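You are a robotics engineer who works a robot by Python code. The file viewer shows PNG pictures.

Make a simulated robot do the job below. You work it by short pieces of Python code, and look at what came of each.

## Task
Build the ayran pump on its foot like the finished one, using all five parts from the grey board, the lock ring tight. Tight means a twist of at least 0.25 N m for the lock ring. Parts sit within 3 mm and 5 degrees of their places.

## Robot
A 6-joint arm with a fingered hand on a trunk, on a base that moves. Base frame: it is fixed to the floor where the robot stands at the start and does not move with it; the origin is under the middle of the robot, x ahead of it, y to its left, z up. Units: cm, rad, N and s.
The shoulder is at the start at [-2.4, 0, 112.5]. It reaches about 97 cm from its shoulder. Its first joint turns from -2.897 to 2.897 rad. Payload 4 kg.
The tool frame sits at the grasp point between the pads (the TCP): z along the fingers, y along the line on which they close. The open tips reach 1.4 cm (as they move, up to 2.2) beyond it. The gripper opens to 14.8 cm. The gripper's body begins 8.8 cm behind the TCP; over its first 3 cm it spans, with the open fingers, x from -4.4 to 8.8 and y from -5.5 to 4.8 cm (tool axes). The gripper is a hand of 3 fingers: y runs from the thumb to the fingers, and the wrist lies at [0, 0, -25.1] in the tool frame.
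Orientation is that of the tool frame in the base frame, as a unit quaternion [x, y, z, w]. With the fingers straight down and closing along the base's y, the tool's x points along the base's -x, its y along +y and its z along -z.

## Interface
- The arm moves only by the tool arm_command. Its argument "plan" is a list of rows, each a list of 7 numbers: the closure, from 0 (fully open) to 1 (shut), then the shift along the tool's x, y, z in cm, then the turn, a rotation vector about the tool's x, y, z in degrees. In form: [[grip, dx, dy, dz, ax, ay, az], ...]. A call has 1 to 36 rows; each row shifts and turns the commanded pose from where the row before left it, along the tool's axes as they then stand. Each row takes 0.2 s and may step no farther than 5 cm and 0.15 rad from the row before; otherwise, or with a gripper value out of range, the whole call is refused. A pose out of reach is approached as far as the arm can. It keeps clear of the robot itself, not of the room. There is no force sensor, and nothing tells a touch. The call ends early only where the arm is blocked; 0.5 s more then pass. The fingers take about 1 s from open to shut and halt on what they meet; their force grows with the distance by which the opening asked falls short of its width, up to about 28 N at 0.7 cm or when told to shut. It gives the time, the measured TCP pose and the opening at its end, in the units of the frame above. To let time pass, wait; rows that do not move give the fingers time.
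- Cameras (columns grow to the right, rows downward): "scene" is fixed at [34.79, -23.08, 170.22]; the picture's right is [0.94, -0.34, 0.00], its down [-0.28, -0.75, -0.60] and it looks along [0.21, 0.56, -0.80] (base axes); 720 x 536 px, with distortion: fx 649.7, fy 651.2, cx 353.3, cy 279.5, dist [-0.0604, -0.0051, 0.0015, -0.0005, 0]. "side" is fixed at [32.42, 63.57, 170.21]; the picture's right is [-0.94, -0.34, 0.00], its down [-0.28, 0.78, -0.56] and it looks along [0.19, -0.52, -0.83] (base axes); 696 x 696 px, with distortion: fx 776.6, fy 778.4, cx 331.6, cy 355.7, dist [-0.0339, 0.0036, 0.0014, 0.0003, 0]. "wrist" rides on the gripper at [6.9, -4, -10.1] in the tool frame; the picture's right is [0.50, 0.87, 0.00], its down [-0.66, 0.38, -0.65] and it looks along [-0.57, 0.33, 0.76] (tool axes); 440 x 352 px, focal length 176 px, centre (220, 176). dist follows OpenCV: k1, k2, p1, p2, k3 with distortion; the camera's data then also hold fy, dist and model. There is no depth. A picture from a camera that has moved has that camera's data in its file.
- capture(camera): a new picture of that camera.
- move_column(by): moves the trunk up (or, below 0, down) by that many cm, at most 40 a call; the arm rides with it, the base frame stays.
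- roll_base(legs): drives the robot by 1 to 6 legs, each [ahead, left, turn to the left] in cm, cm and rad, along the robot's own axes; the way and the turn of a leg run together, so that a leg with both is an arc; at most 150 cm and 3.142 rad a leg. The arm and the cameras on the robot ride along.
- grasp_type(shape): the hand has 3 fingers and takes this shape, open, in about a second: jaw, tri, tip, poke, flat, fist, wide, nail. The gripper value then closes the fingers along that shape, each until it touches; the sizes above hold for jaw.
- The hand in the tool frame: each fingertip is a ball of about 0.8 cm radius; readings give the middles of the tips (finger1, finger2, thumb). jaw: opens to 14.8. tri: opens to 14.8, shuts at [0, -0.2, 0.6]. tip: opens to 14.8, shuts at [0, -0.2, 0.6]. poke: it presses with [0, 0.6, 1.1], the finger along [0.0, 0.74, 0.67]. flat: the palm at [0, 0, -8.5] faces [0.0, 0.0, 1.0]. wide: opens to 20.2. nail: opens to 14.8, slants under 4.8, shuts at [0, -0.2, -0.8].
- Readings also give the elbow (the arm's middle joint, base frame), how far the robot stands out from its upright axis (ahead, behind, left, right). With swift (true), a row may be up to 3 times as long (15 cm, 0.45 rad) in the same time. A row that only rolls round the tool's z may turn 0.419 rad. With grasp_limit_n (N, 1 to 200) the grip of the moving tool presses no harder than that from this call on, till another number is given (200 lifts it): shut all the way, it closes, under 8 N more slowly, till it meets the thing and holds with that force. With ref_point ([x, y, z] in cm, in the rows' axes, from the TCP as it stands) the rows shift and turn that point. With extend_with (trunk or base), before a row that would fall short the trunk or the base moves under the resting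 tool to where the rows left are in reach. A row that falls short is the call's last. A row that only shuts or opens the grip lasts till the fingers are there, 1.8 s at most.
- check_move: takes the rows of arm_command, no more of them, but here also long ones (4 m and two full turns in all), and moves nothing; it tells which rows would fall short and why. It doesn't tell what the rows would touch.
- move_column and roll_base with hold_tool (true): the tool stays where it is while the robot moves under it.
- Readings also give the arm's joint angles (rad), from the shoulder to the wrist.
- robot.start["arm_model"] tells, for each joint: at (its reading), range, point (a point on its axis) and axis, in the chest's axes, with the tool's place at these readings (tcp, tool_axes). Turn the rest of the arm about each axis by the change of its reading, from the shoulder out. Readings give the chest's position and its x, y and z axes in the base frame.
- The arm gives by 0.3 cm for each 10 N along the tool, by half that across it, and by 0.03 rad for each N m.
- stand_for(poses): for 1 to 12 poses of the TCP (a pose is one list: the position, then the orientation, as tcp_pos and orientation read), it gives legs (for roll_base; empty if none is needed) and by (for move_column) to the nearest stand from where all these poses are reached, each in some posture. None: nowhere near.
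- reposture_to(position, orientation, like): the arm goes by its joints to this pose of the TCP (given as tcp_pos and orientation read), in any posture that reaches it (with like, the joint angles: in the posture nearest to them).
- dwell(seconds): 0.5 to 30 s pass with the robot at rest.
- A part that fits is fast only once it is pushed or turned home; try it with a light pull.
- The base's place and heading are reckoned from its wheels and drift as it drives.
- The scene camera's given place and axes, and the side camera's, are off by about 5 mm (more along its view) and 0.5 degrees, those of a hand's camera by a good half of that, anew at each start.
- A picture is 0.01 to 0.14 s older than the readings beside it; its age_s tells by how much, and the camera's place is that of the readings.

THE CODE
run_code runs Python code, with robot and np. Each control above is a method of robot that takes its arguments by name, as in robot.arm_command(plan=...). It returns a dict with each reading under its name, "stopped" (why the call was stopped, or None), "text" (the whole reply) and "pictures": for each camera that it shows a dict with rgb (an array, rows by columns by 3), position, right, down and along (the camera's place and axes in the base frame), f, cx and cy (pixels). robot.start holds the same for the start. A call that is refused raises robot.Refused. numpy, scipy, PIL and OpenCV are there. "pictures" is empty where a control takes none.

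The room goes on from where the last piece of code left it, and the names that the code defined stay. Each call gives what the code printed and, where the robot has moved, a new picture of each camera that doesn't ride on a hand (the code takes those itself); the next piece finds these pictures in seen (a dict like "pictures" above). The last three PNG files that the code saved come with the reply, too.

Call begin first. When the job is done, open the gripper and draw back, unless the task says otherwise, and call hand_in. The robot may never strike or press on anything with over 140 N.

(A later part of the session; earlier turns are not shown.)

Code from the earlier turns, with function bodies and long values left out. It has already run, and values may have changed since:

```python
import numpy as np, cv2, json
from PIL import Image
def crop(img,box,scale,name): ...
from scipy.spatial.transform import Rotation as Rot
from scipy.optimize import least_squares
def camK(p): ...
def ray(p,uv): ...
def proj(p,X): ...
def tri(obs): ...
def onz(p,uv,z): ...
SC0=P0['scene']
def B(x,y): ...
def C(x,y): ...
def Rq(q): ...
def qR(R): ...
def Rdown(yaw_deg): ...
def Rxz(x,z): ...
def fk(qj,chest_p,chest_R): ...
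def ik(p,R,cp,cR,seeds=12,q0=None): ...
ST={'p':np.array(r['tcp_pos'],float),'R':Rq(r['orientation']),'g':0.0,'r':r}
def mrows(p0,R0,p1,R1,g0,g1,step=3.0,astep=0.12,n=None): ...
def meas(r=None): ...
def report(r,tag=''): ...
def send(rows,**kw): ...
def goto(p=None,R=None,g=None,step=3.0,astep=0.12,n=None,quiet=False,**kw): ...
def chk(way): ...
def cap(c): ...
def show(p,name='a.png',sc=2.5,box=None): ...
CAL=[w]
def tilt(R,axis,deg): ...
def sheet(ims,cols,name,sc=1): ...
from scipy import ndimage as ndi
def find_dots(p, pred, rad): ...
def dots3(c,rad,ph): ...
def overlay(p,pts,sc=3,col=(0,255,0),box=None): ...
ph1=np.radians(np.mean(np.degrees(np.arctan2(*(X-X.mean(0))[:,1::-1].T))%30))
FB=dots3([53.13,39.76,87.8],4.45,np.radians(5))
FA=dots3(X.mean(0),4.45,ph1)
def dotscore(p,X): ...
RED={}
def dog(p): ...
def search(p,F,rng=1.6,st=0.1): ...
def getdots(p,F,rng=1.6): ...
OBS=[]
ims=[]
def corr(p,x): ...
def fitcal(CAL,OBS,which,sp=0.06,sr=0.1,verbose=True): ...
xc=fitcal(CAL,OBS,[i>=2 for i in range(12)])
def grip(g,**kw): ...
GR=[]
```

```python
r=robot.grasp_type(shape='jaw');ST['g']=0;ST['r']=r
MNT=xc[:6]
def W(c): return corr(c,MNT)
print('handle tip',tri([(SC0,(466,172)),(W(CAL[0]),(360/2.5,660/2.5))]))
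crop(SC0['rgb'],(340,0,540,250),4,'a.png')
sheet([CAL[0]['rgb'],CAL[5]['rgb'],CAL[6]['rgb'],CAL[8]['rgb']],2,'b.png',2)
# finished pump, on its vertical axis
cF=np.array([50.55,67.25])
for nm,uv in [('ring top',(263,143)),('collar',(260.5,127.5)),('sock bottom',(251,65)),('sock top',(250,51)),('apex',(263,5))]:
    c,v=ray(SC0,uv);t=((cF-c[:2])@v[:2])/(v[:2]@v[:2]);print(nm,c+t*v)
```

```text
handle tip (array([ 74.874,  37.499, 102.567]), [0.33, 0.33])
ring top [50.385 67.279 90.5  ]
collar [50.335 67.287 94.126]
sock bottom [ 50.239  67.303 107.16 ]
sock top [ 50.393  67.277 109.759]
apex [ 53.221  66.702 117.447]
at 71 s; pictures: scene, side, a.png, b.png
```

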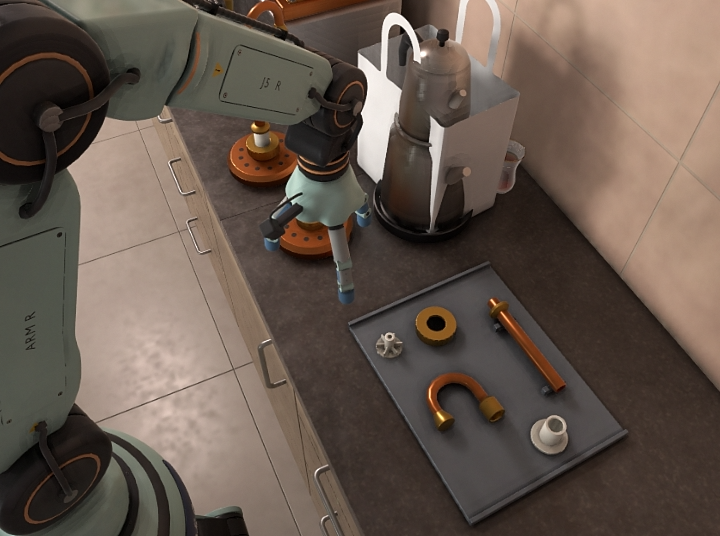

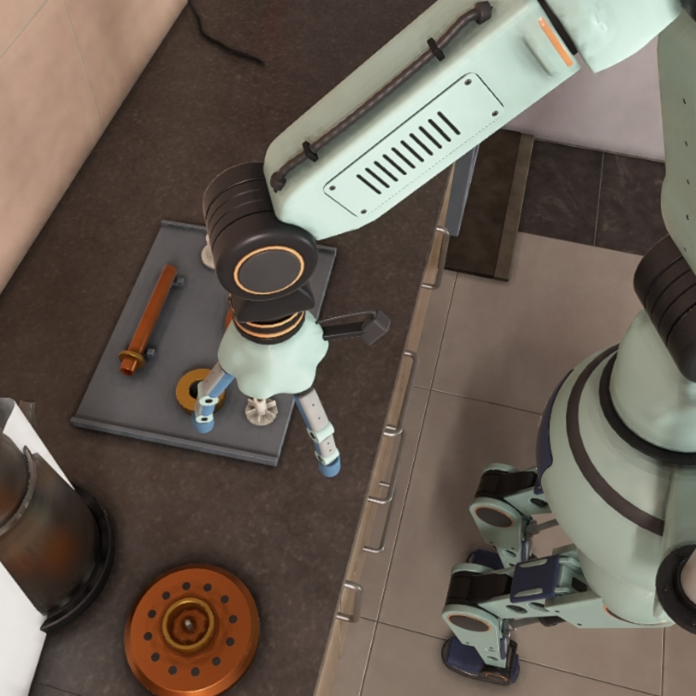

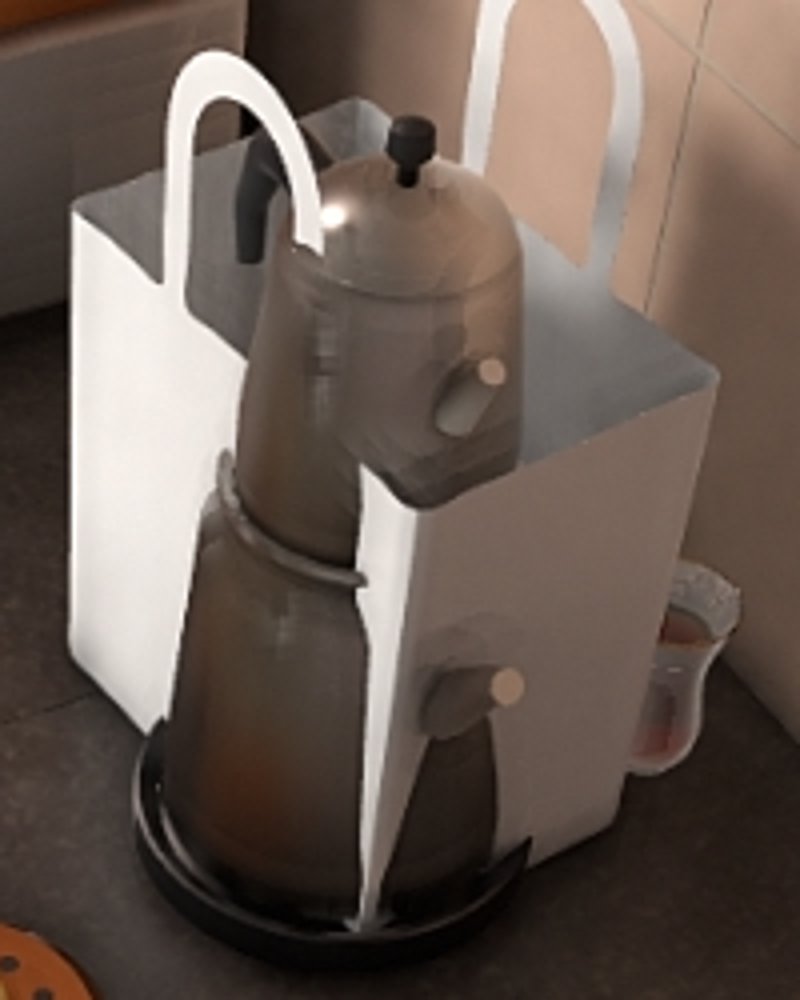

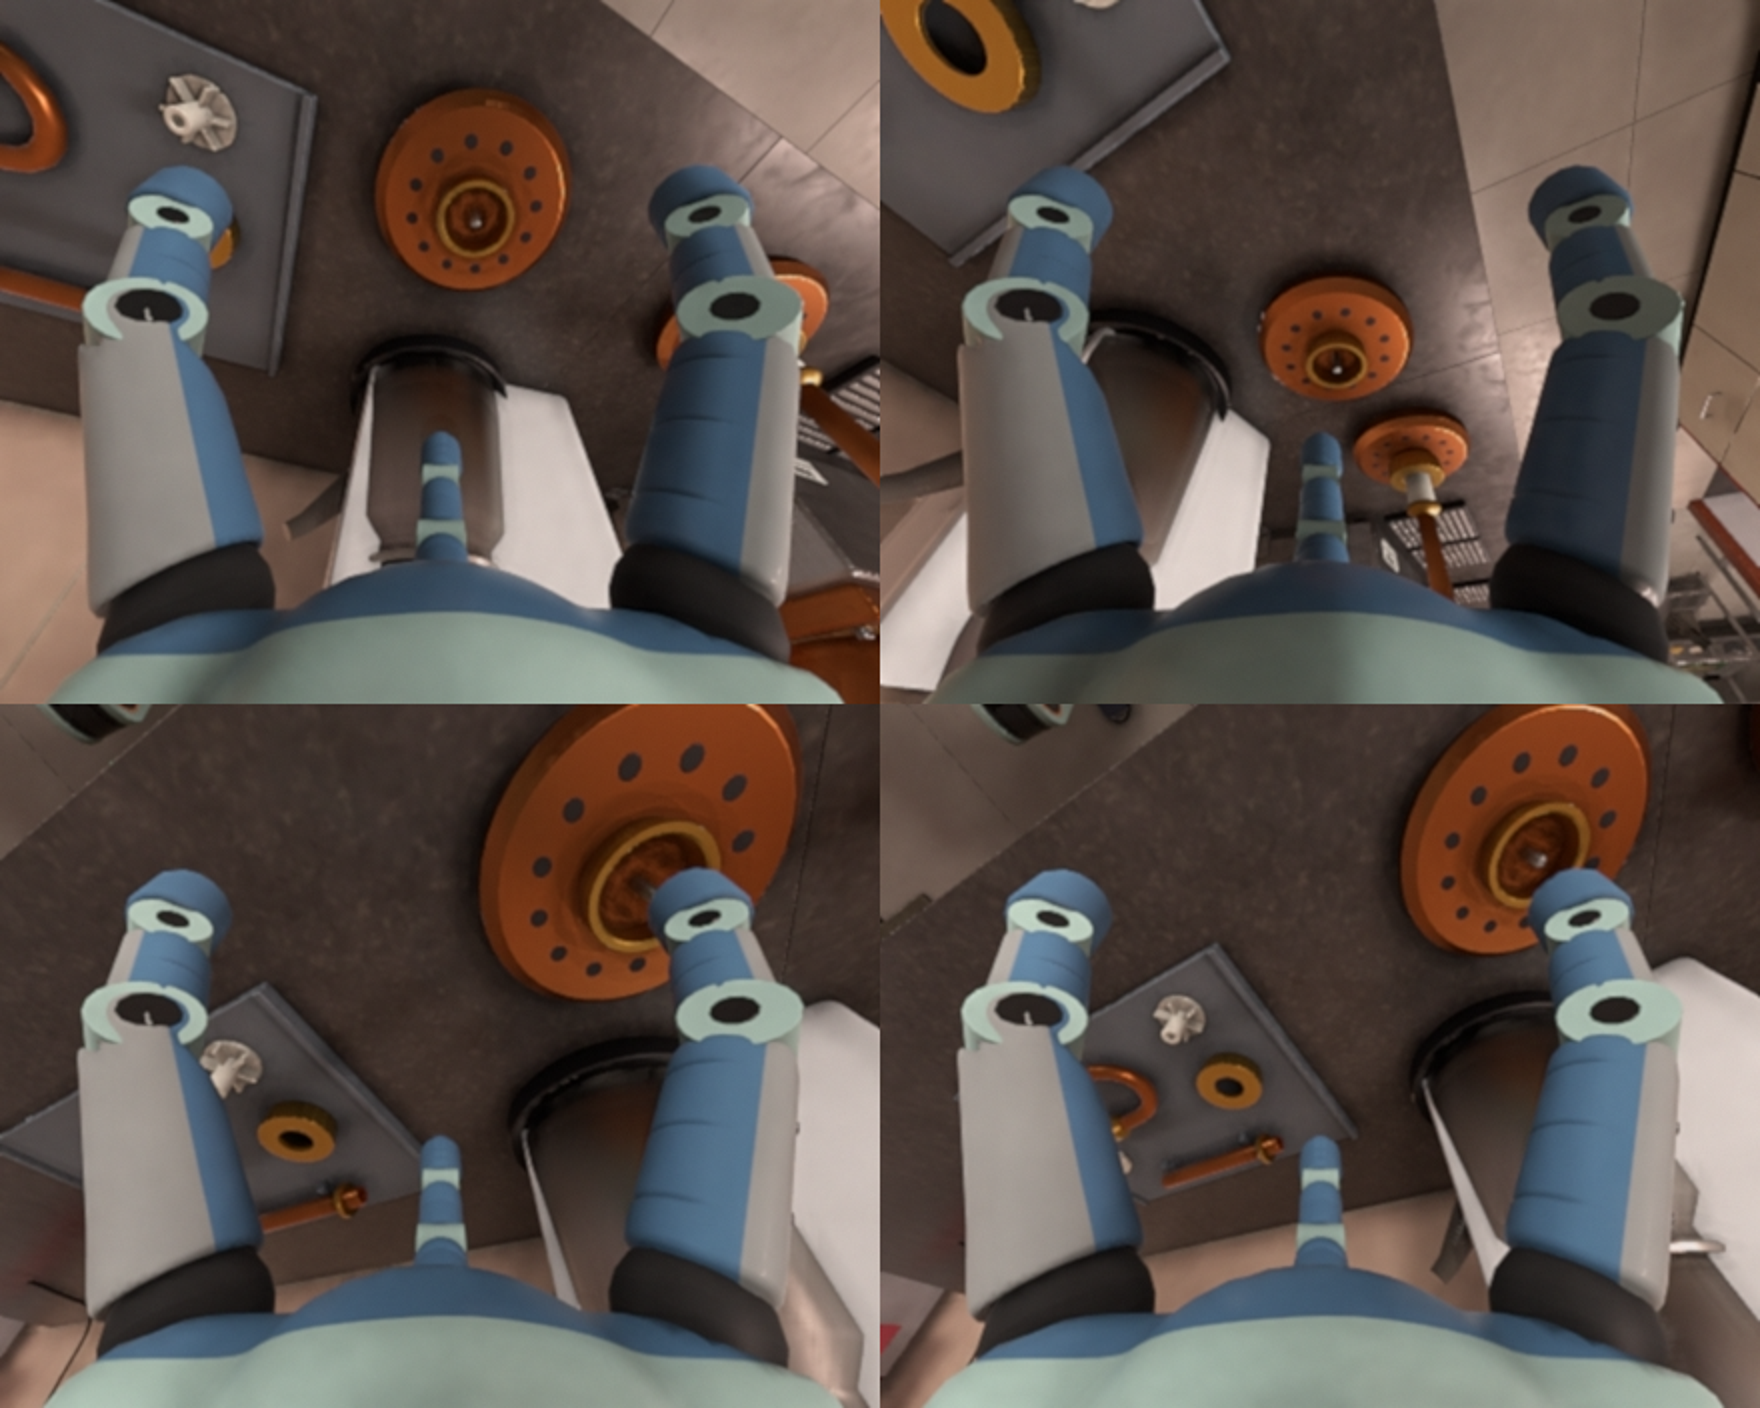

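```python
SV={}
def look(name,p,R,**kw):
    goto(p,R,quiet=True,**kw); r=robot.dwell(seconds=0.5);ST['r']=r; c=cap('wrist');SV.setdefault(name,[]).append(c);return c
for p,y in [([56.5,22.7,95],-70),([56.5,22.7,94],0),([56.5,22.7,95],70),([64.3,23,95],70),([64.3,23,95],0),([64.3,22,95],-70)]:
    look('a',p,Rdown(y))
for p,y in [([73,19,96],-60),([74,18,95],0),([74,12,96],50),([71.5,2,97],50),([71.5,2,97],-10),([71.5,2,97],-70),([64,8,96],-70),([63,9,95],0),([63,8,95],60)]:
    look('a',p,Rdown(y))
report(ST['r'])
sheet([c['rgb'] for c in SV['a']],4,'a.png')
```

```text
t 109.4 pos [63.01  7.93 95.21] err [ 0.01 -0.07  0.21] rerr [0.084 0.313 0.001] w 14.64 q [ 0.038  0.419  0.     1.826  0.009  0.77  -2.663]
at 109 s; pictures: scene, side, a.png
```

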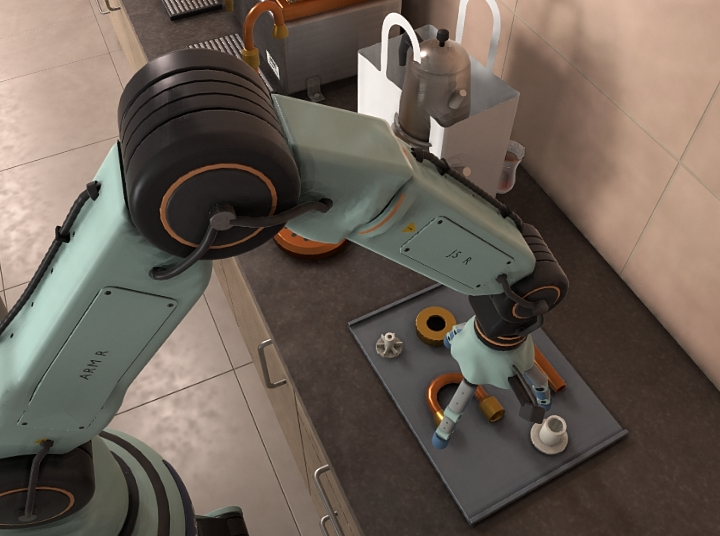

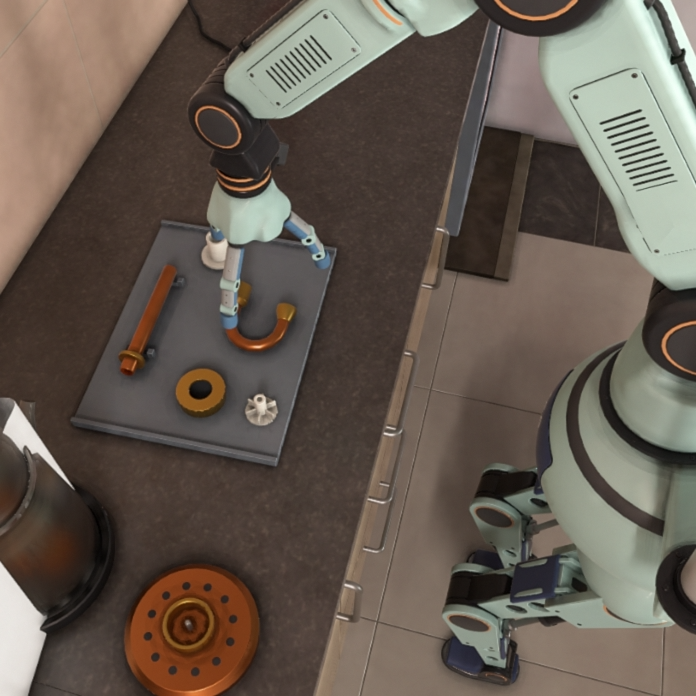

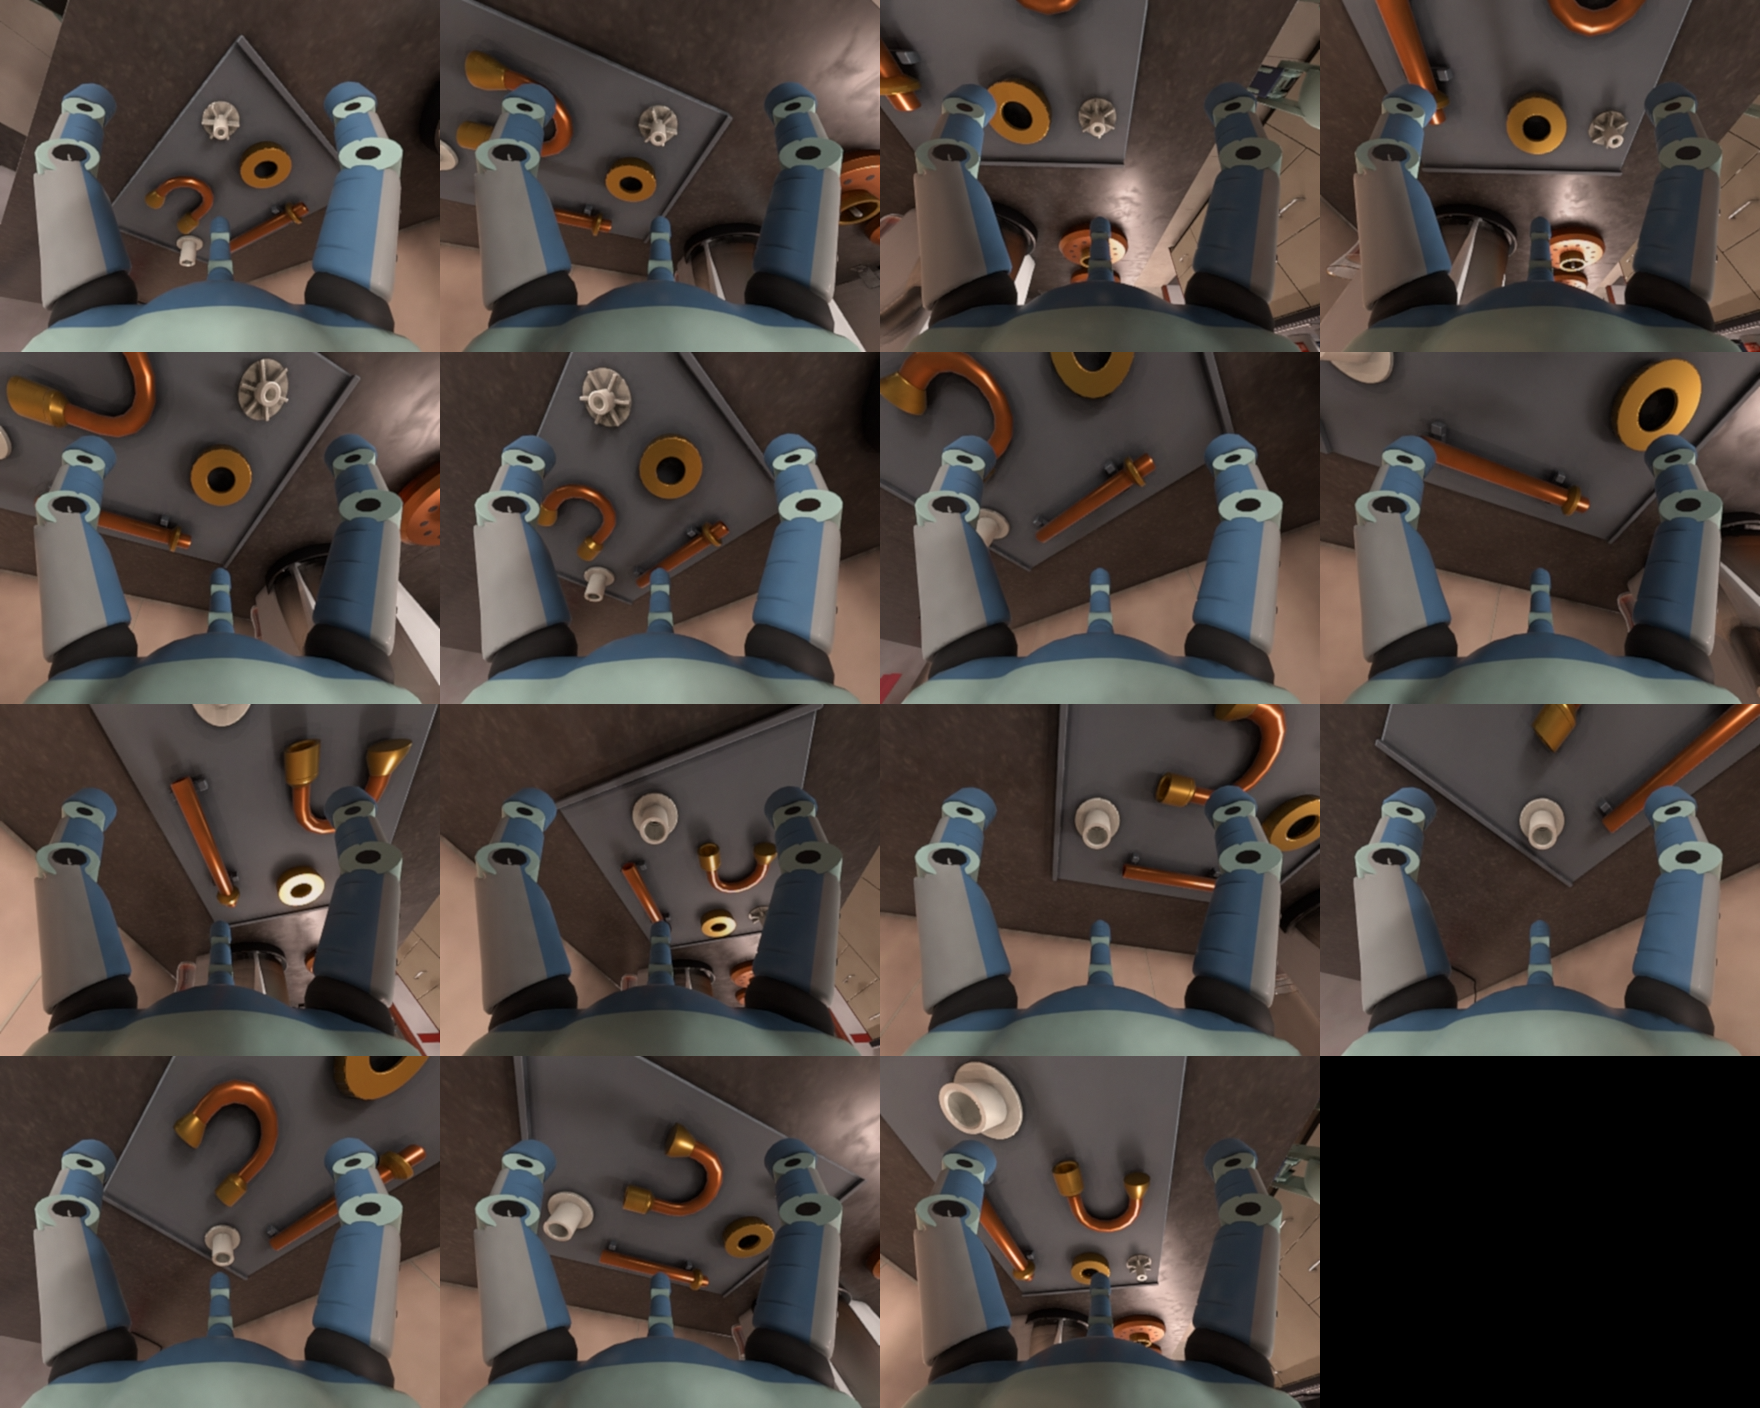

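```python
def circ(c,r,n=48,axis=(0,0,1)):
    a=np.array(axis,float);a/=np.linalg.norm(a);e1=np.cross(a,[1,0,0] if abs(a[0])<0.9 else [0,1,0]);e1/=np.linalg.norm(e1);e2=np.cross(a,e1)
    t=np.arange(n)*2*np.pi/n;return np.array(c,float)+r*(np.cos(t)[:,None]*e1+np.sin(t)[:,None]*e2)
def zoom(p,X,half,pts=None,size=480):
    uv=proj(p,X)[0];d=(np.array(X)-p['position'])@p['along'];h=int(np.ceil(half*p['f']/d))
    box=(int(uv[0])-h,int(uv[1])-h,int(uv[0])+h,int(uv[1])+h);sc=size/(2*h)
    I=np.array(Image.fromarray(p['rgb']).crop(box).resize((size,size),Image.BICUBIC))
    if pts is not None:
        for u,v in proj(p,pts):
            if abs(u)<1e4 and abs(v)<1e4: cv2.circle(I,(int(round((u-box[0]+.5)*sc-.5)),int(round((v-box[1]+.5)*sc-.5))),1,(0,255,0),-1)
    cv2.putText(I,f'{box[0]},{box[1]} x{sc:.3f}',(2,12),cv2.FONT_HERSHEY_SIMPLEX,0.45,(255,255,0),1)
    return I
A=[W(c) for c in SV['a']]
sheet([zoom(A[i],[56.5,22.7,88.7],3.2) for i in (0,1,2,3,4,5)],3,'a.png')
sheet([zoom(A[i],[71.5,1.8,89.7],4.2) for i in (9,10,11,12,13,14)],3,'b.png')
sheet([zoom(A[i],[64.3,23.1,88.5],4.2) for i in (0,1,2,3,4,5)],3,'c.png')
```

```text
at 109 s; pictures: a.png, b.png, c.png
```

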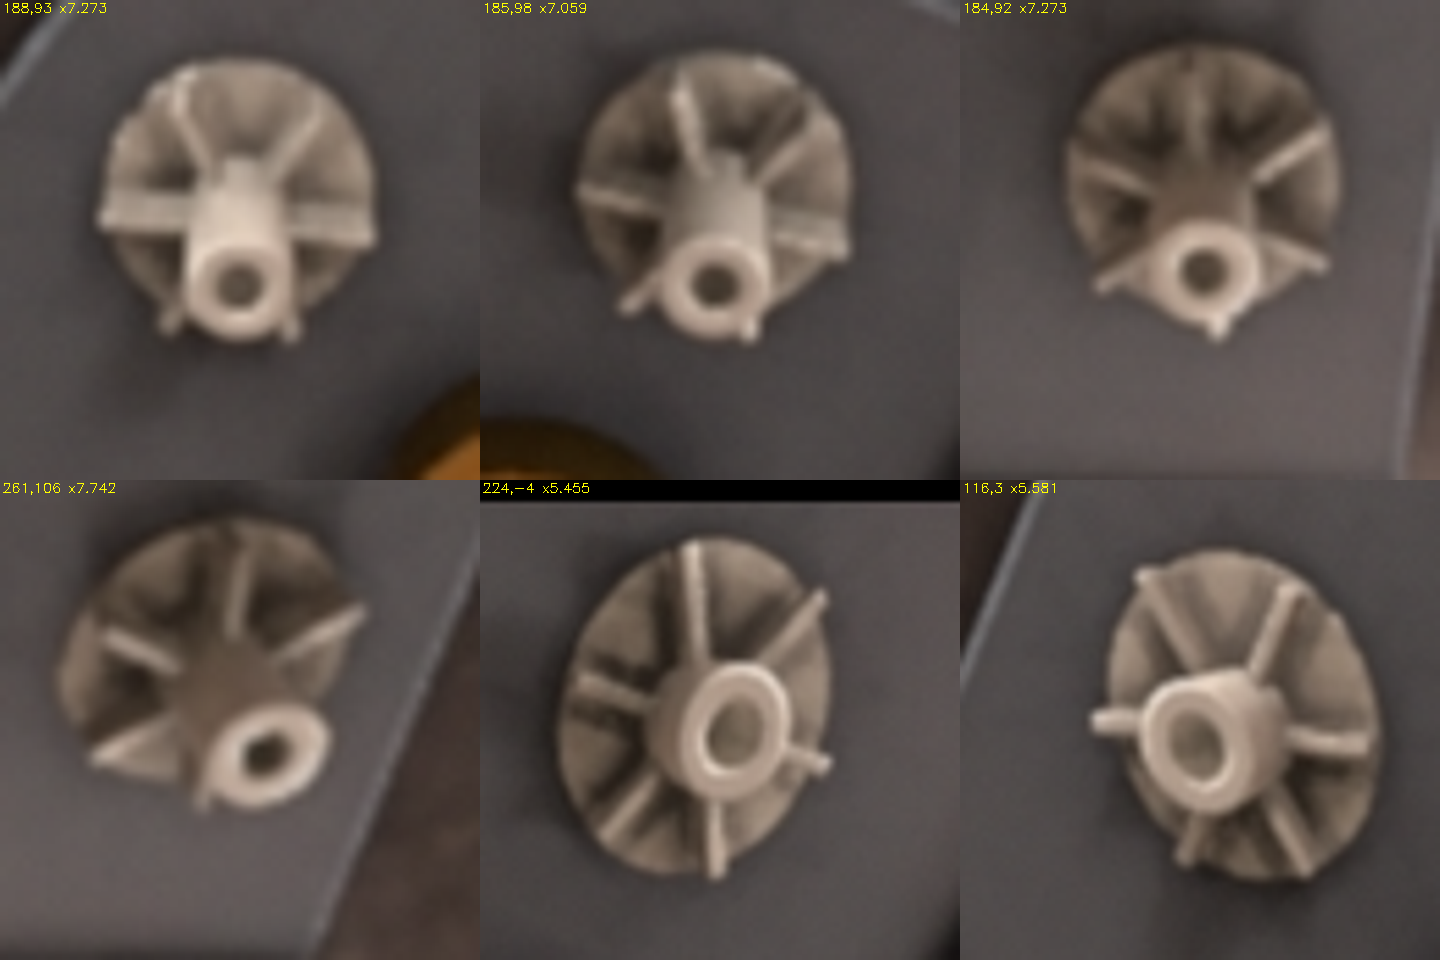

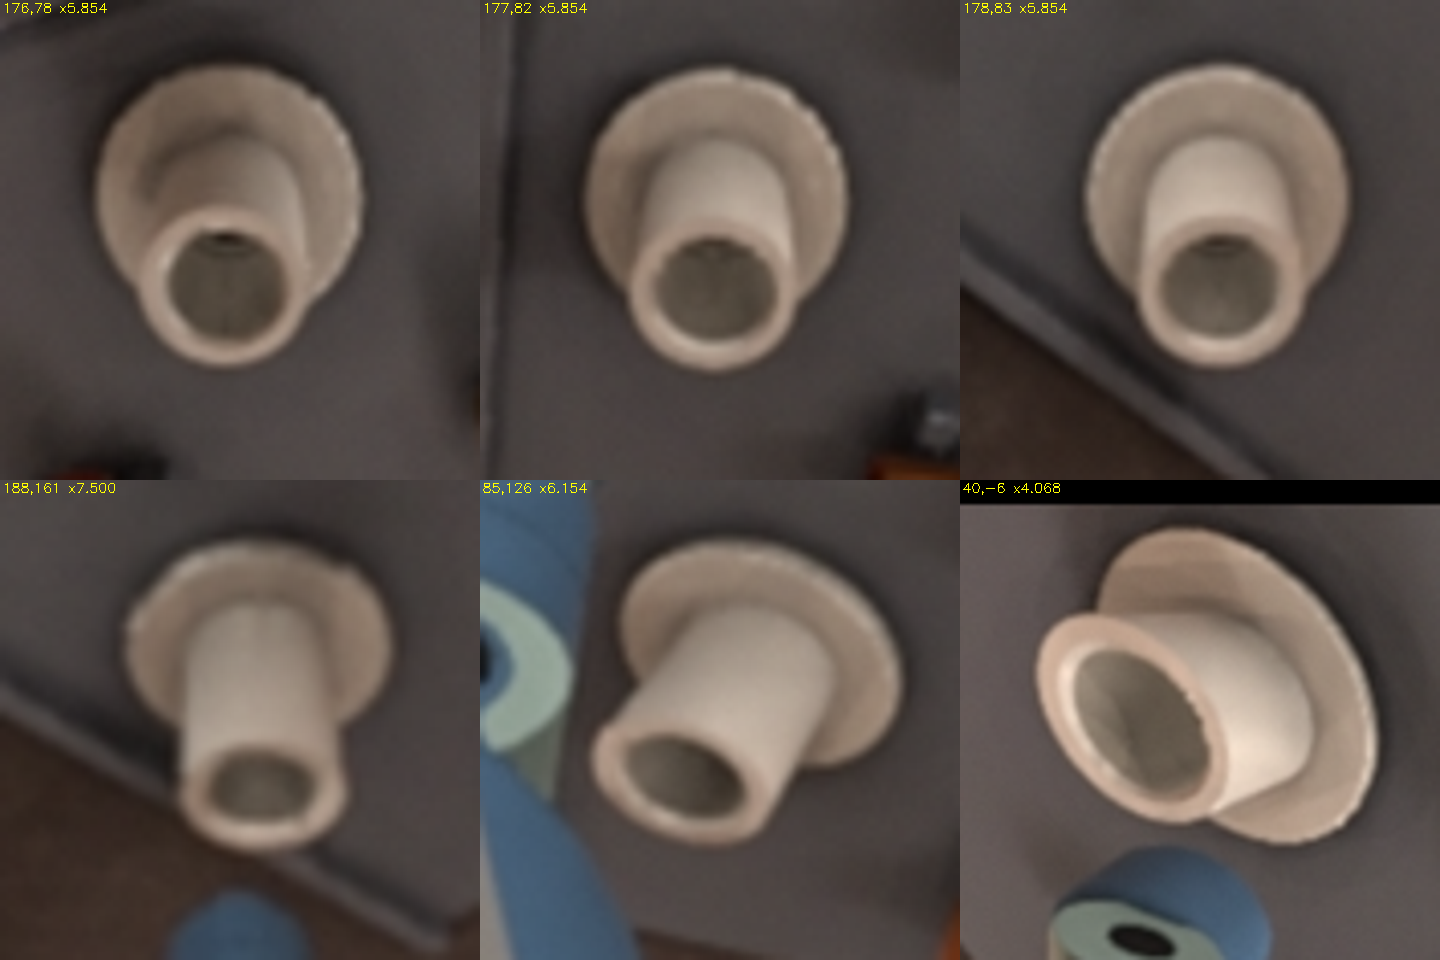

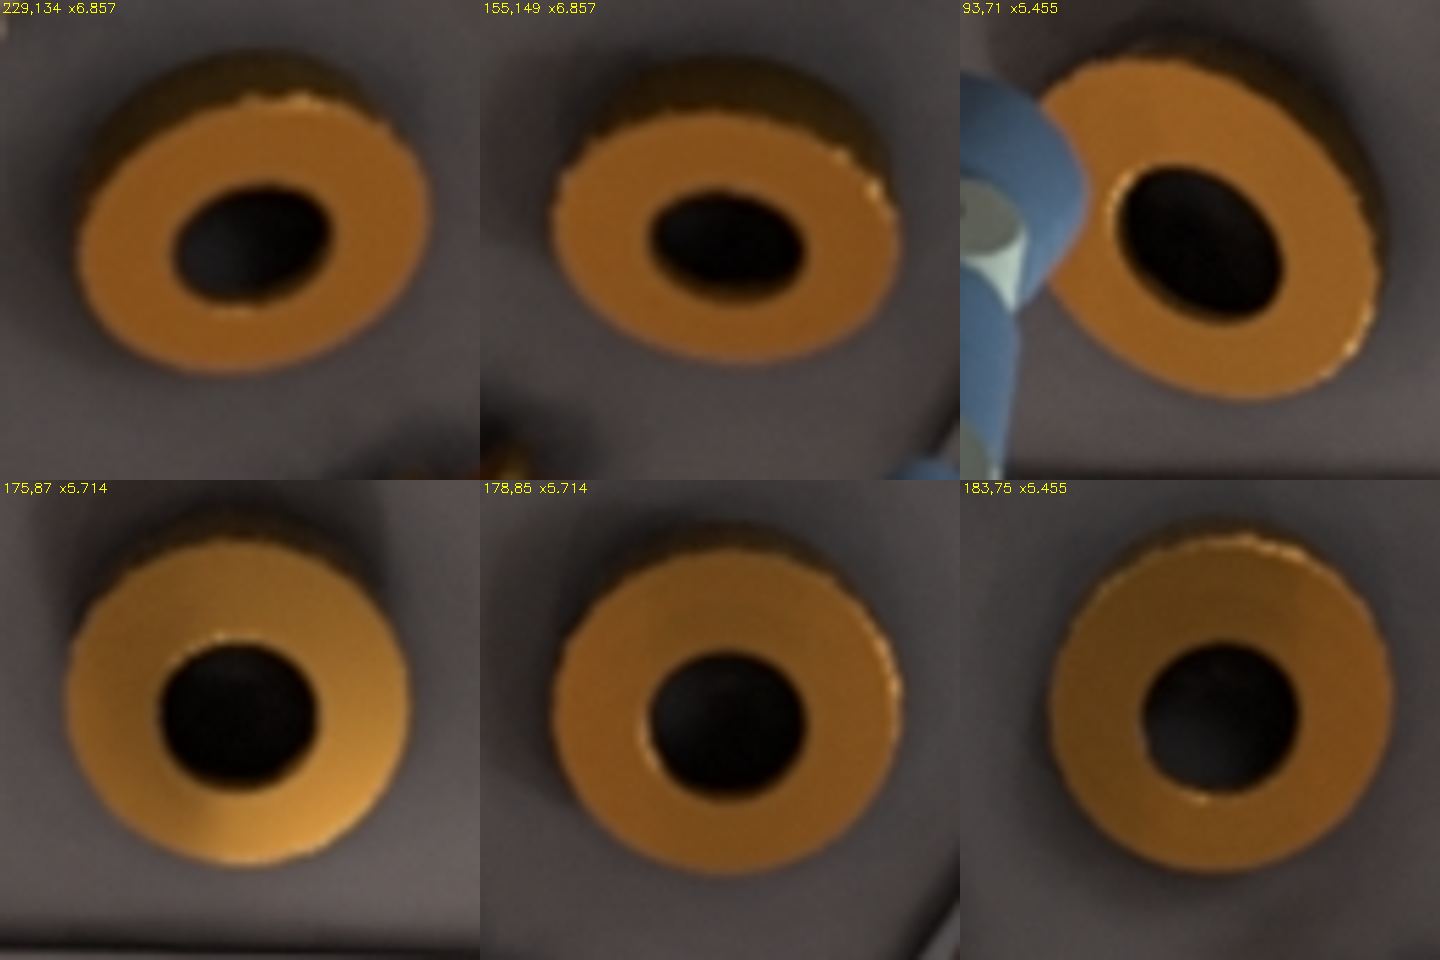

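```python
def zp(x0,y0,sc,x,y): return (x0+((x%480)+.5)/sc-.5,y0+((y%480)+.5)/sc-.5)
imp={0:zp(188,93,7.273,238,287),1:zp(185,98,7.059,716,285),2:zp(184,92,7.273,1205,271),3:zp(261,106,7.742,264,754),4:zp(224,-4,5.455,734,732),5:zp(116,3,5.581,1195,744)}
wh={9:zp(176,78,5.854,225,287),10:zp(177,82,5.854,715,292),11:zp(178,83,5.854,1221,290),12:zp(188,161,7.5,263,795),13:zp(85,126,6.154,683,780),14:zp(40,-6,4.068,1130,720)}
rg={0:zp(229,134,6.857,253,246),1:zp(155,149,6.857,727,247),2:zp(93,71,5.455,1198,246),3:zp(175,87,5.714,238,717),4:zp(178,85,5.714,727,725),5:zp(183,75,5.455,1221,721)}
for d in (imp,wh,rg): print(tri([(A[i],u) for i,u in d.items()]))
def chan(p,kind):
    im=p['rgb'].astype(float)
    return {'lum':im.mean(2),'rb':im[...,0]-im[...,2],'r':im[...,0],'b':im[...,2],'g':im[...,1],'gb':im[...,1]-im[...,2]}[kind]
def edges(p,c,r,kind,pol,axis=(0,0,1),n=48,rng=2.5,mask=None,minstr=4):
    """edge points near projected circle; pol=+1: brighter outside"""
    X=circ(c,r,n,axis);uv=proj(p,X);t=np.roll(uv,-1,0)-np.roll(uv,1,0);nrm=np.c_[t[:,1],-t[:,0]];nrm/=np.linalg.norm(nrm,axis=1)[:,None]
    nrm*=np.sign(((uv-uv.mean(0))*nrm).sum(1))[:,None]
    I=ndi.gaussian_filter(chan(p,kind),0.5);ss=np.arange(-rng,rng+.01,0.1);out=[]
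    for i in range(n):
        if mask is not None and not mask(X[i]): continue
        P=uv[i]+ss[:,None]*nrm[i]
        if P.min()<2 or P[:,0].max()>I.shape[1]-3 or P[:,1].max()>I.shape[0]-3: continue
        a=P+0.5*nrm[i];b=P-0.5*nrm[i]
        x0,y0=max(int(uv[i,0])-10,0),max(int(uv[i,1])-10,0);sub=I[y0:y0+21,x0:x0+21]
        g=pol*(ndi.map_coordinates(sub,[a[:,1]-y0,a[:,0]-x0],order=3,mode='nearest')-ndi.map_coordinates(sub,[b[:,1]-y0,b[:,0]-x0],order=3,mode='nearest'))
        k=g.argmax()
        if 0<k<len(ss)-1 and g[k]>minstr: out.append(P[k])
    return np.array(out).reshape(-1,2)
def rays(p,uv):
    K,d,R,c=camK(p);n=cv2.undistortPoints(np.asarray(uv,float)[:,None],K,d)[:,0];return c,np.c_[n,np.ones(len(n))]@R
def cres(p,uv,c,r,axis=(0,0,1)):
    # residual in px (approx) between edge points and the circle
    if len(uv)==0: return np.zeros(0)
    a=np.array(axis,float);a/=np.linalg.norm(a);c=np.array(c,float)
    o,v=rays(p,uv);t=((c-o)@a)/(v@a);X=o+t[:,None]*v;d=X-c;rr=np.linalg.norm(d,axis=1);e=d/rr[:,None]
    u0=proj(p,c+e*r);tg=proj(p,c+e*r+0.01*np.cross(a,e))-u0;tg/=np.linalg.norm(tg,axis=1)[:,None]
    dd=uv-u0;return dd[:,0]*tg[:,1]-dd[:,1]*tg[:,0]
def fitcirc(views,c,r,kind,pol,rng=2.5,fixz=False,fixr=False,mask=None,it=3,verbose=True):
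    x=np.r_[c,r].astype(float);x0=x.copy()
    for k in range(it):
        E=[edges(p,x[:3],x[3],kind,pol,rng=rng if k==0 else min(rng,1.5),mask=(lambda X,p=p:mask(p,X,x[:3])) if mask else None) for p in views]
        f=lambda y:np.concatenate([cres(p,e,y[:3],y[3]) for p,e in zip(views,E)]+[[1e3*fixz*(y[2]-x0[2]),1e3*fixr*(y[3]-x0[3])]])
        rr=least_squares(f,x,loss='soft_l1',f_scale=0.3);x=rr.x
    if verbose: print(x,'n',[len(e) for e in E],'med',np.median(np.abs(rr.fun)).round(2))
    return x,E
near=lambda p,X,c:(X-c)[:2]@(p['position']-c)[:2]>-0.2*np.linalg.norm((X-c)[:2])*np.linalg.norm((p['position']-c)[:2])
far=lambda p,X,c:(X-c)[:2]@(p['position']-c)[:2]<0
cI=tri([(A[i],u) for i,u in imp.items()])[0];cW=tri([(A[i],u) for i,u in wh.items()])[0];cR=tri([(A[i],u) for i,u in rg.items()])[0]
print('imp bore');a1,_=fitcirc(A[:6],cI,0.3,'lum',1,rng=1.5)
print('imp hub');a2,_=fitcirc(A[:6],cI,0.62,'lum',-1,rng=1.5,mask=far)
print('imp disc');a3,_=fitcirc(A[:6],cI-[0,0,2.9],1.9,'lum',-1,mask=near)
print('white top');w1,_=fitcirc(A[9:15],cW,1.3,'lum',-1,mask=far)
print('white bore');w2,_=fitcirc(A[9:15],cW,0.9,'lum',1)
print('white flange');w3,_=fitcirc(A[9:15],cW-[0,0,4.0],2.45,'lum',-1,mask=near)
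print('ring outer');r1,_=fitcirc(A[:6],cR,2.9,'rb',-1)
print('ring hole');r2,_=fitcirc(A[:6],cR,1.35,'rb',1)
```

```text
(array([56.579, 22.617, 89.588]), [0.1, 0.02, 0.1, 0.06, 0.04, 0.1])
(array([71.891,  1.751, 90.991]), [0.1, 0.05, 0.08, 0.1, 0.13, 0.15])
(array([64.467, 23.166, 88.317]), [0.09, 0.03, 0.05, 0.05, 0.07, 0.11])
imp bore
[56.595 22.605 89.613  0.312] n [48, 48, 48, 48, 38, 30] med 0.29
imp hub
[56.622 22.645 89.739  0.645] n [17, 22, 15, 23, 20, 23] med 0.4
imp disc
[56.615 22.613 86.789  1.989] n [26, 27, 27, 24, 26, 27] med 0.38
white top
[71.907  1.742 90.969  1.424] n [22, 24, 24, 24, 24, 24] med 0.31
white bore
[71.854  1.787 90.92   0.993] n [43, 48, 48, 48, 44, 45] med 0.4
white flange
[71.922  1.752 87.156  2.555] n [19, 27, 27, 27, 27, 27] med 0.3
ring outer
[64.464 23.18  88.331  3.073] n [48, 48, 40, 48, 48, 48] med 0.32
ring hole
[64.452 23.167 88.354  1.382] n [48, 48, 48, 48, 48, 48] med 0.3
at 109 s; pictures: none, as the robot has not moved
```

```python
goto([56,25,102],Rdown(0),quiet=True)
FC=np.array([53.06,49.43])
for p,R in [([52,44,100],tilt(Rdown(0),[1,0,0],30)),([49,48,98],tilt(Rdown(0),[0,1,0],-30)),([52,48.5,96],Rdown(0)),([52,48.5,96],Rdown(60)),([52,48,96],Rdown(110)),([52,47,97],tilt(Rdown(70),[1,0,0],30)),([52,48,96],Rdown(-50)),([51,47,96],Rdown(-90)),([50,47,98],tilt(Rdown(-30),[0,1,0],-30)),([52,46,100],Rdown(0))]:
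    look('f',p,R)
report(ST['r'])
sheet([c['rgb'] for c in SV['f']],4,'a.png')
```

```text
t 137.8 pos [ 52.05  46.06 100.02] err [0.05 0.06 0.02] rerr [0.115 0.115 0.   ] w 14.64 q [-0.78   0.452  0.     1.658 -0.11   0.942 -0.731]
at 138 s; pictures: scene, side, a.png
```

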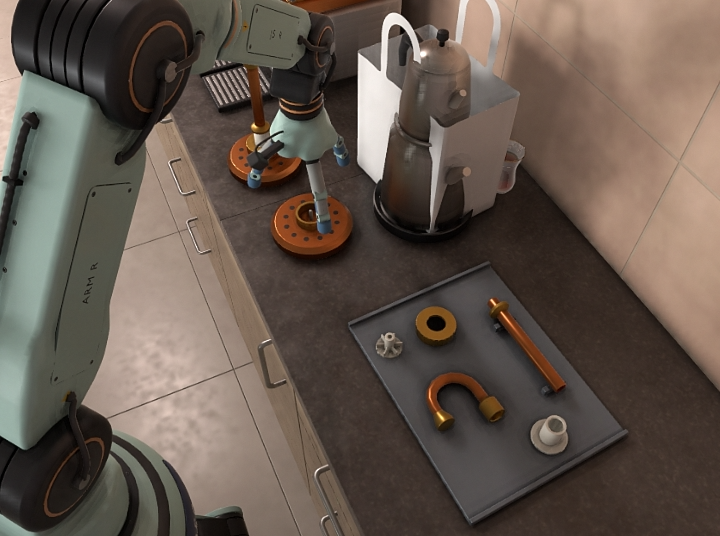

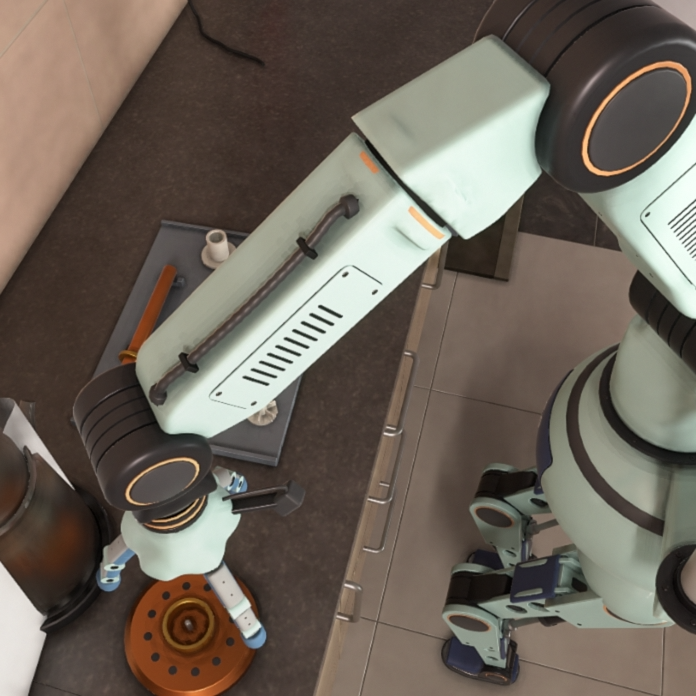

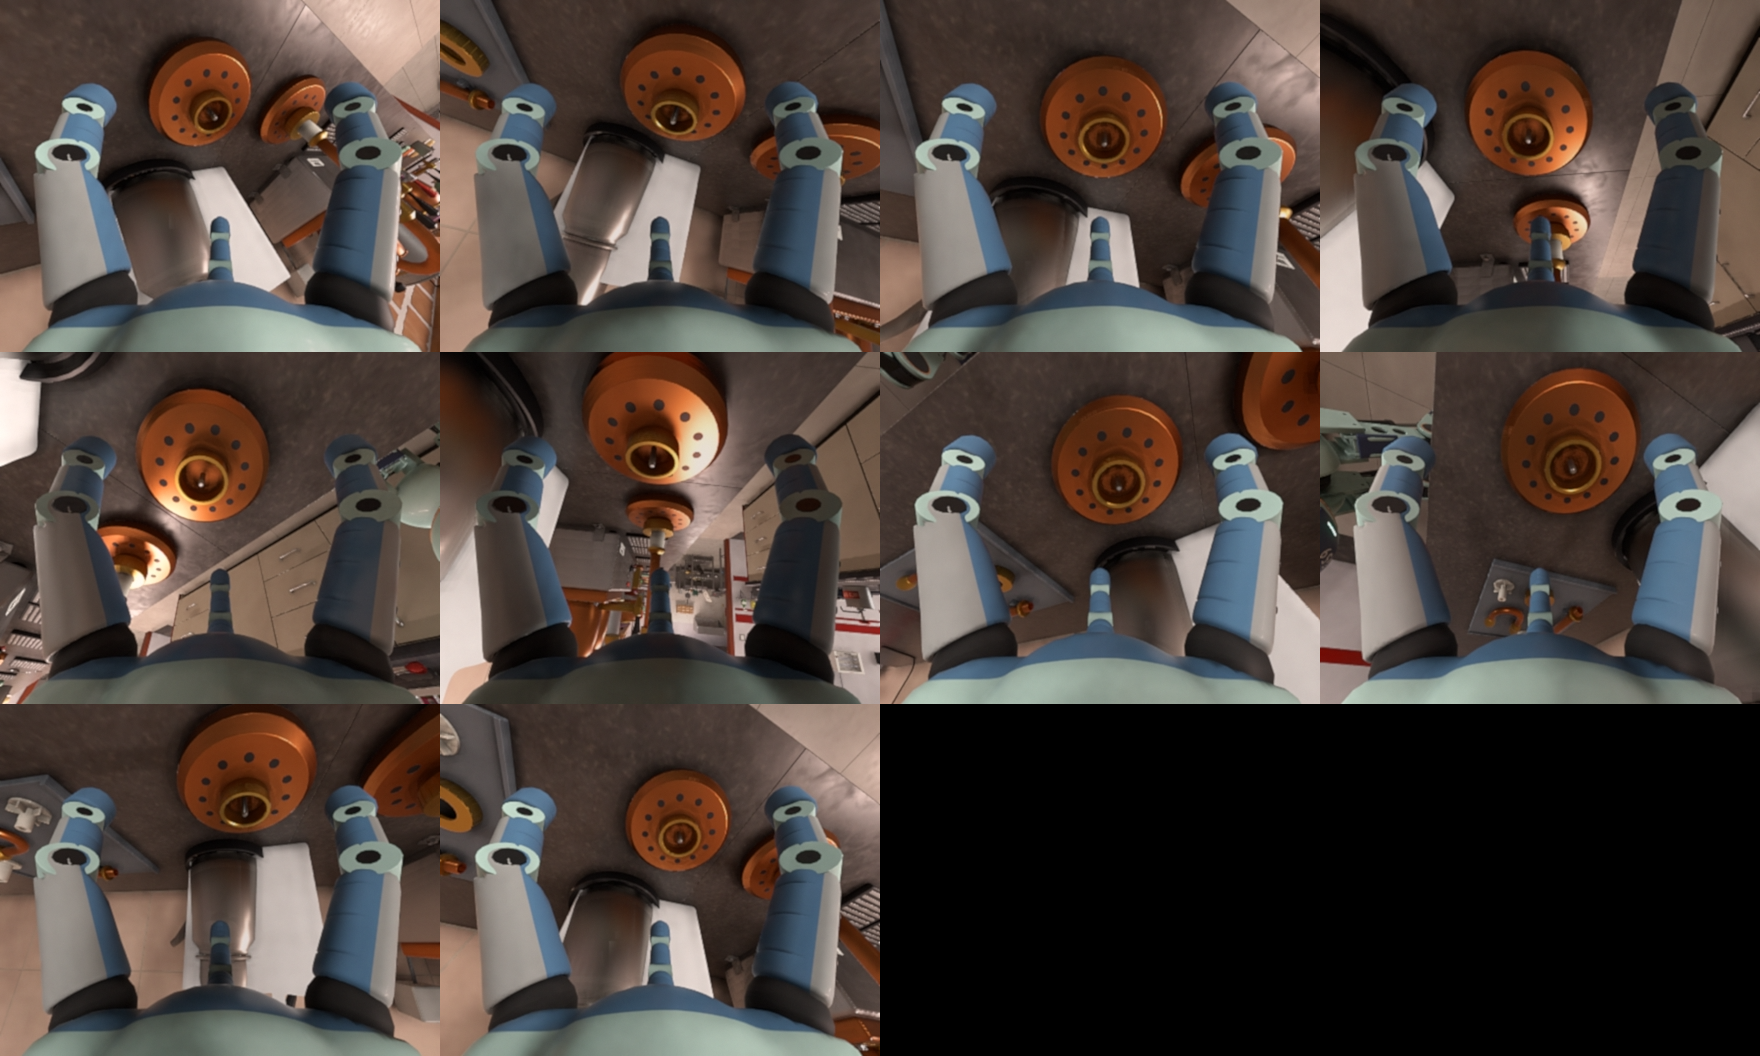

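```python
FA2=dots3([xc[9],xc[10],xc[12]],xc[13],xc[11])
CAL2=CAL+SV['f'];OBS2=OBS+[getdots(W(c),FA2,0.8)[1] for c in SV['f']]
print([int(np.isfinite(o[:,0]).sum()) for o in OBS2])
xc2=fitcal(CAL2,OBS2,[i>=2 for i in range(len(CAL2))])
```

```text
[12, 12, 9, 10, 7, 10, 10, 6, 9, 9, 7, 12, 11, 11, 12, 12, 12, 6, 12, 12, 10, 12]
mount [0.015 0.129 0.114] [-0.001 -0.019 -0.246] sd [0.037 0.061 0.074] [0.059 0.119 0.111]
foot [52.799 40.632  0.089 53.049 49.471  0.027 88.45   4.416] sd [0.068 0.061 0.003 0.028 0.032 0.003 0.078 0.016]
px rms 0.19289468115573438
[[-0.001  0.058 -0.057  0.066 -0.018 -0.002]
 [ 0.001  0.026 -0.042  0.055 -0.011 -0.024]
 [ 0.046 -0.018  0.072 -0.048 -0.023 -0.01 ]
 [ 0.093 -0.053 -0.024 -0.097 -0.006 -0.059]
 [-0.011 -0.005 -0.054 -0.009  0.006  0.037]
 [-0.043  0.007 -0.048  0.014  0.047 -0.039]
 [-0.033 -0.011 -0.002  0.023  0.082 -0.03 ]
 [-0.036 -0.111  0.016 -0.034  0.018  0.073]
 [ 0.016 -0.004  0.045  0.032  0.017  0.016]
 [-0.011 -0.023  0.038 -0.022 -0.002  0.058]
 [ 0.138  0.007 -0.016  0.02  -0.038 -0.02 ]
 [ 0.026 -0.021 -0.016 -0.053  0.016  0.003]
 [-0.011  0.021 -0.07   0.015  0.002  0.03 ]
 [ 0.01   0.006 -0.013 -0.014 -0.01  -0.017]
 [-0.024 -0.011  0.011  0.005 -0.024  0.056]
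 [-0.026  0.022  0.006  0.004 -0.006 -0.01 ]
 [ 0.012  0.075 -0.057  0.046 -0.033  0.056]
 [-0.06   0.012  0.065 -0.005  0.035 -0.017]
 [ 0.023 -0.036  0.081 -0.008 -0.029 -0.016]
 [ 0.009  0.066  0.028  0.09   0.017 -0.033]
 [-0.013  0.016  0.006 -0.072 -0.062 -0.037]
 [-0.004 -0.028  0.057 -0.016  0.034 -0.004]]
at 138 s; pictures: none, as the robot has not moved
```

```python
MNT=xc2[:6];N2=xc2[14:].reshape(-1,6)
FV=[corr(c,MNT+N2[i]) for i,c in enumerate(CAL2)]
V=FV[12:]
FC=xc2[9:11].copy()
print('collar outer');c1,_=fitcirc(V,[*FC,90.0],2.45,'gb',-1,mask=far,rng=3)
print('collar inner');c2,_=fitcirc(V,[*FC,90.0],2.05,'gb',1,rng=3)
A=[W(c) for c in SV['a']]
print('imp bore');a1,_=fitcirc(A[:6],a1[:3],0.3,'lum',1,rng=1.5)
print('imp hub');a2,_=fitcirc(A[:6],a2[:3],0.62,'lum',-1,rng=1.5,mask=far)
print('imp disc');a3,_=fitcirc(A[:6],a3[:3],1.9,'lum',-1,mask=near)
print('white top');w1,_=fitcirc(A[9:15],w1[:3],1.4,'lum',-1,mask=far)
print('white bore');w2,_=fitcirc(A[9:15],w2[:3],0.95,'lum',1)
print('white flange');w3,_=fitcirc(A[9:15],w3[:3],2.5,'lum',-1,mask=near)
print('ring outer');r1,_=fitcirc(A[:6],r1[:3],3.0,'rb',-1)
print('ring hole');r2,_=fitcirc(A[:6],r2[:3],1.35,'rb',1)
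pts=np.vstack([circ(c1[:3],c1[3],24),circ(c2[:3],c2[3],24),[[*FC,z] for z in (88,89,90,91)]])
sheet([zoom(V[i],[*FC,89.5],4,pts) for i in (0,1,2,3,5,8)],3,'a.png')
sheet([zoom(V[i],[*FC,89.5],4) for i in (0,1,2,3,5,8)],3,'b.png')
```

```text
collar outer
[53.039 49.5   90.321  2.552] n [24, 24, 24, 20, 23, 24, 24, 24, 24, 24] med 0.21
collar inner
[53.049 49.483 90.098  2.103] n [48, 48, 48, 48, 48, 48, 48, 48, 48, 48] med 0.3
imp bore
[56.597 22.601 89.579  0.32 ] n [48, 48, 48, 48, 44, 34] med 0.33
imp hub
[56.622 22.629 89.682  0.662] n [17, 22, 15, 24, 22, 24] med 0.44
imp disc
[56.62  22.602 86.757  1.991] n [26, 27, 27, 24, 26, 27] med 0.4
white top
[71.918  1.746 90.941  1.415] n [22, 24, 24, 24, 24, 24] med 0.29
white bore
[71.866  1.779 90.876  0.995] n [41, 48, 48, 48, 45, 47] med 0.39
white flange
[71.926  1.759 87.124  2.553] n [19, 27, 27, 27, 27, 27] med 0.3
ring outer
[64.47  23.18  88.287  3.073] n [48, 48, 39, 48, 48, 48] med 0.3
ring hole
[64.459 23.167 88.316  1.382] n [48, 48, 48, 48, 48, 48] med 0.3
at 138 s; pictures: a.png, b.png
```

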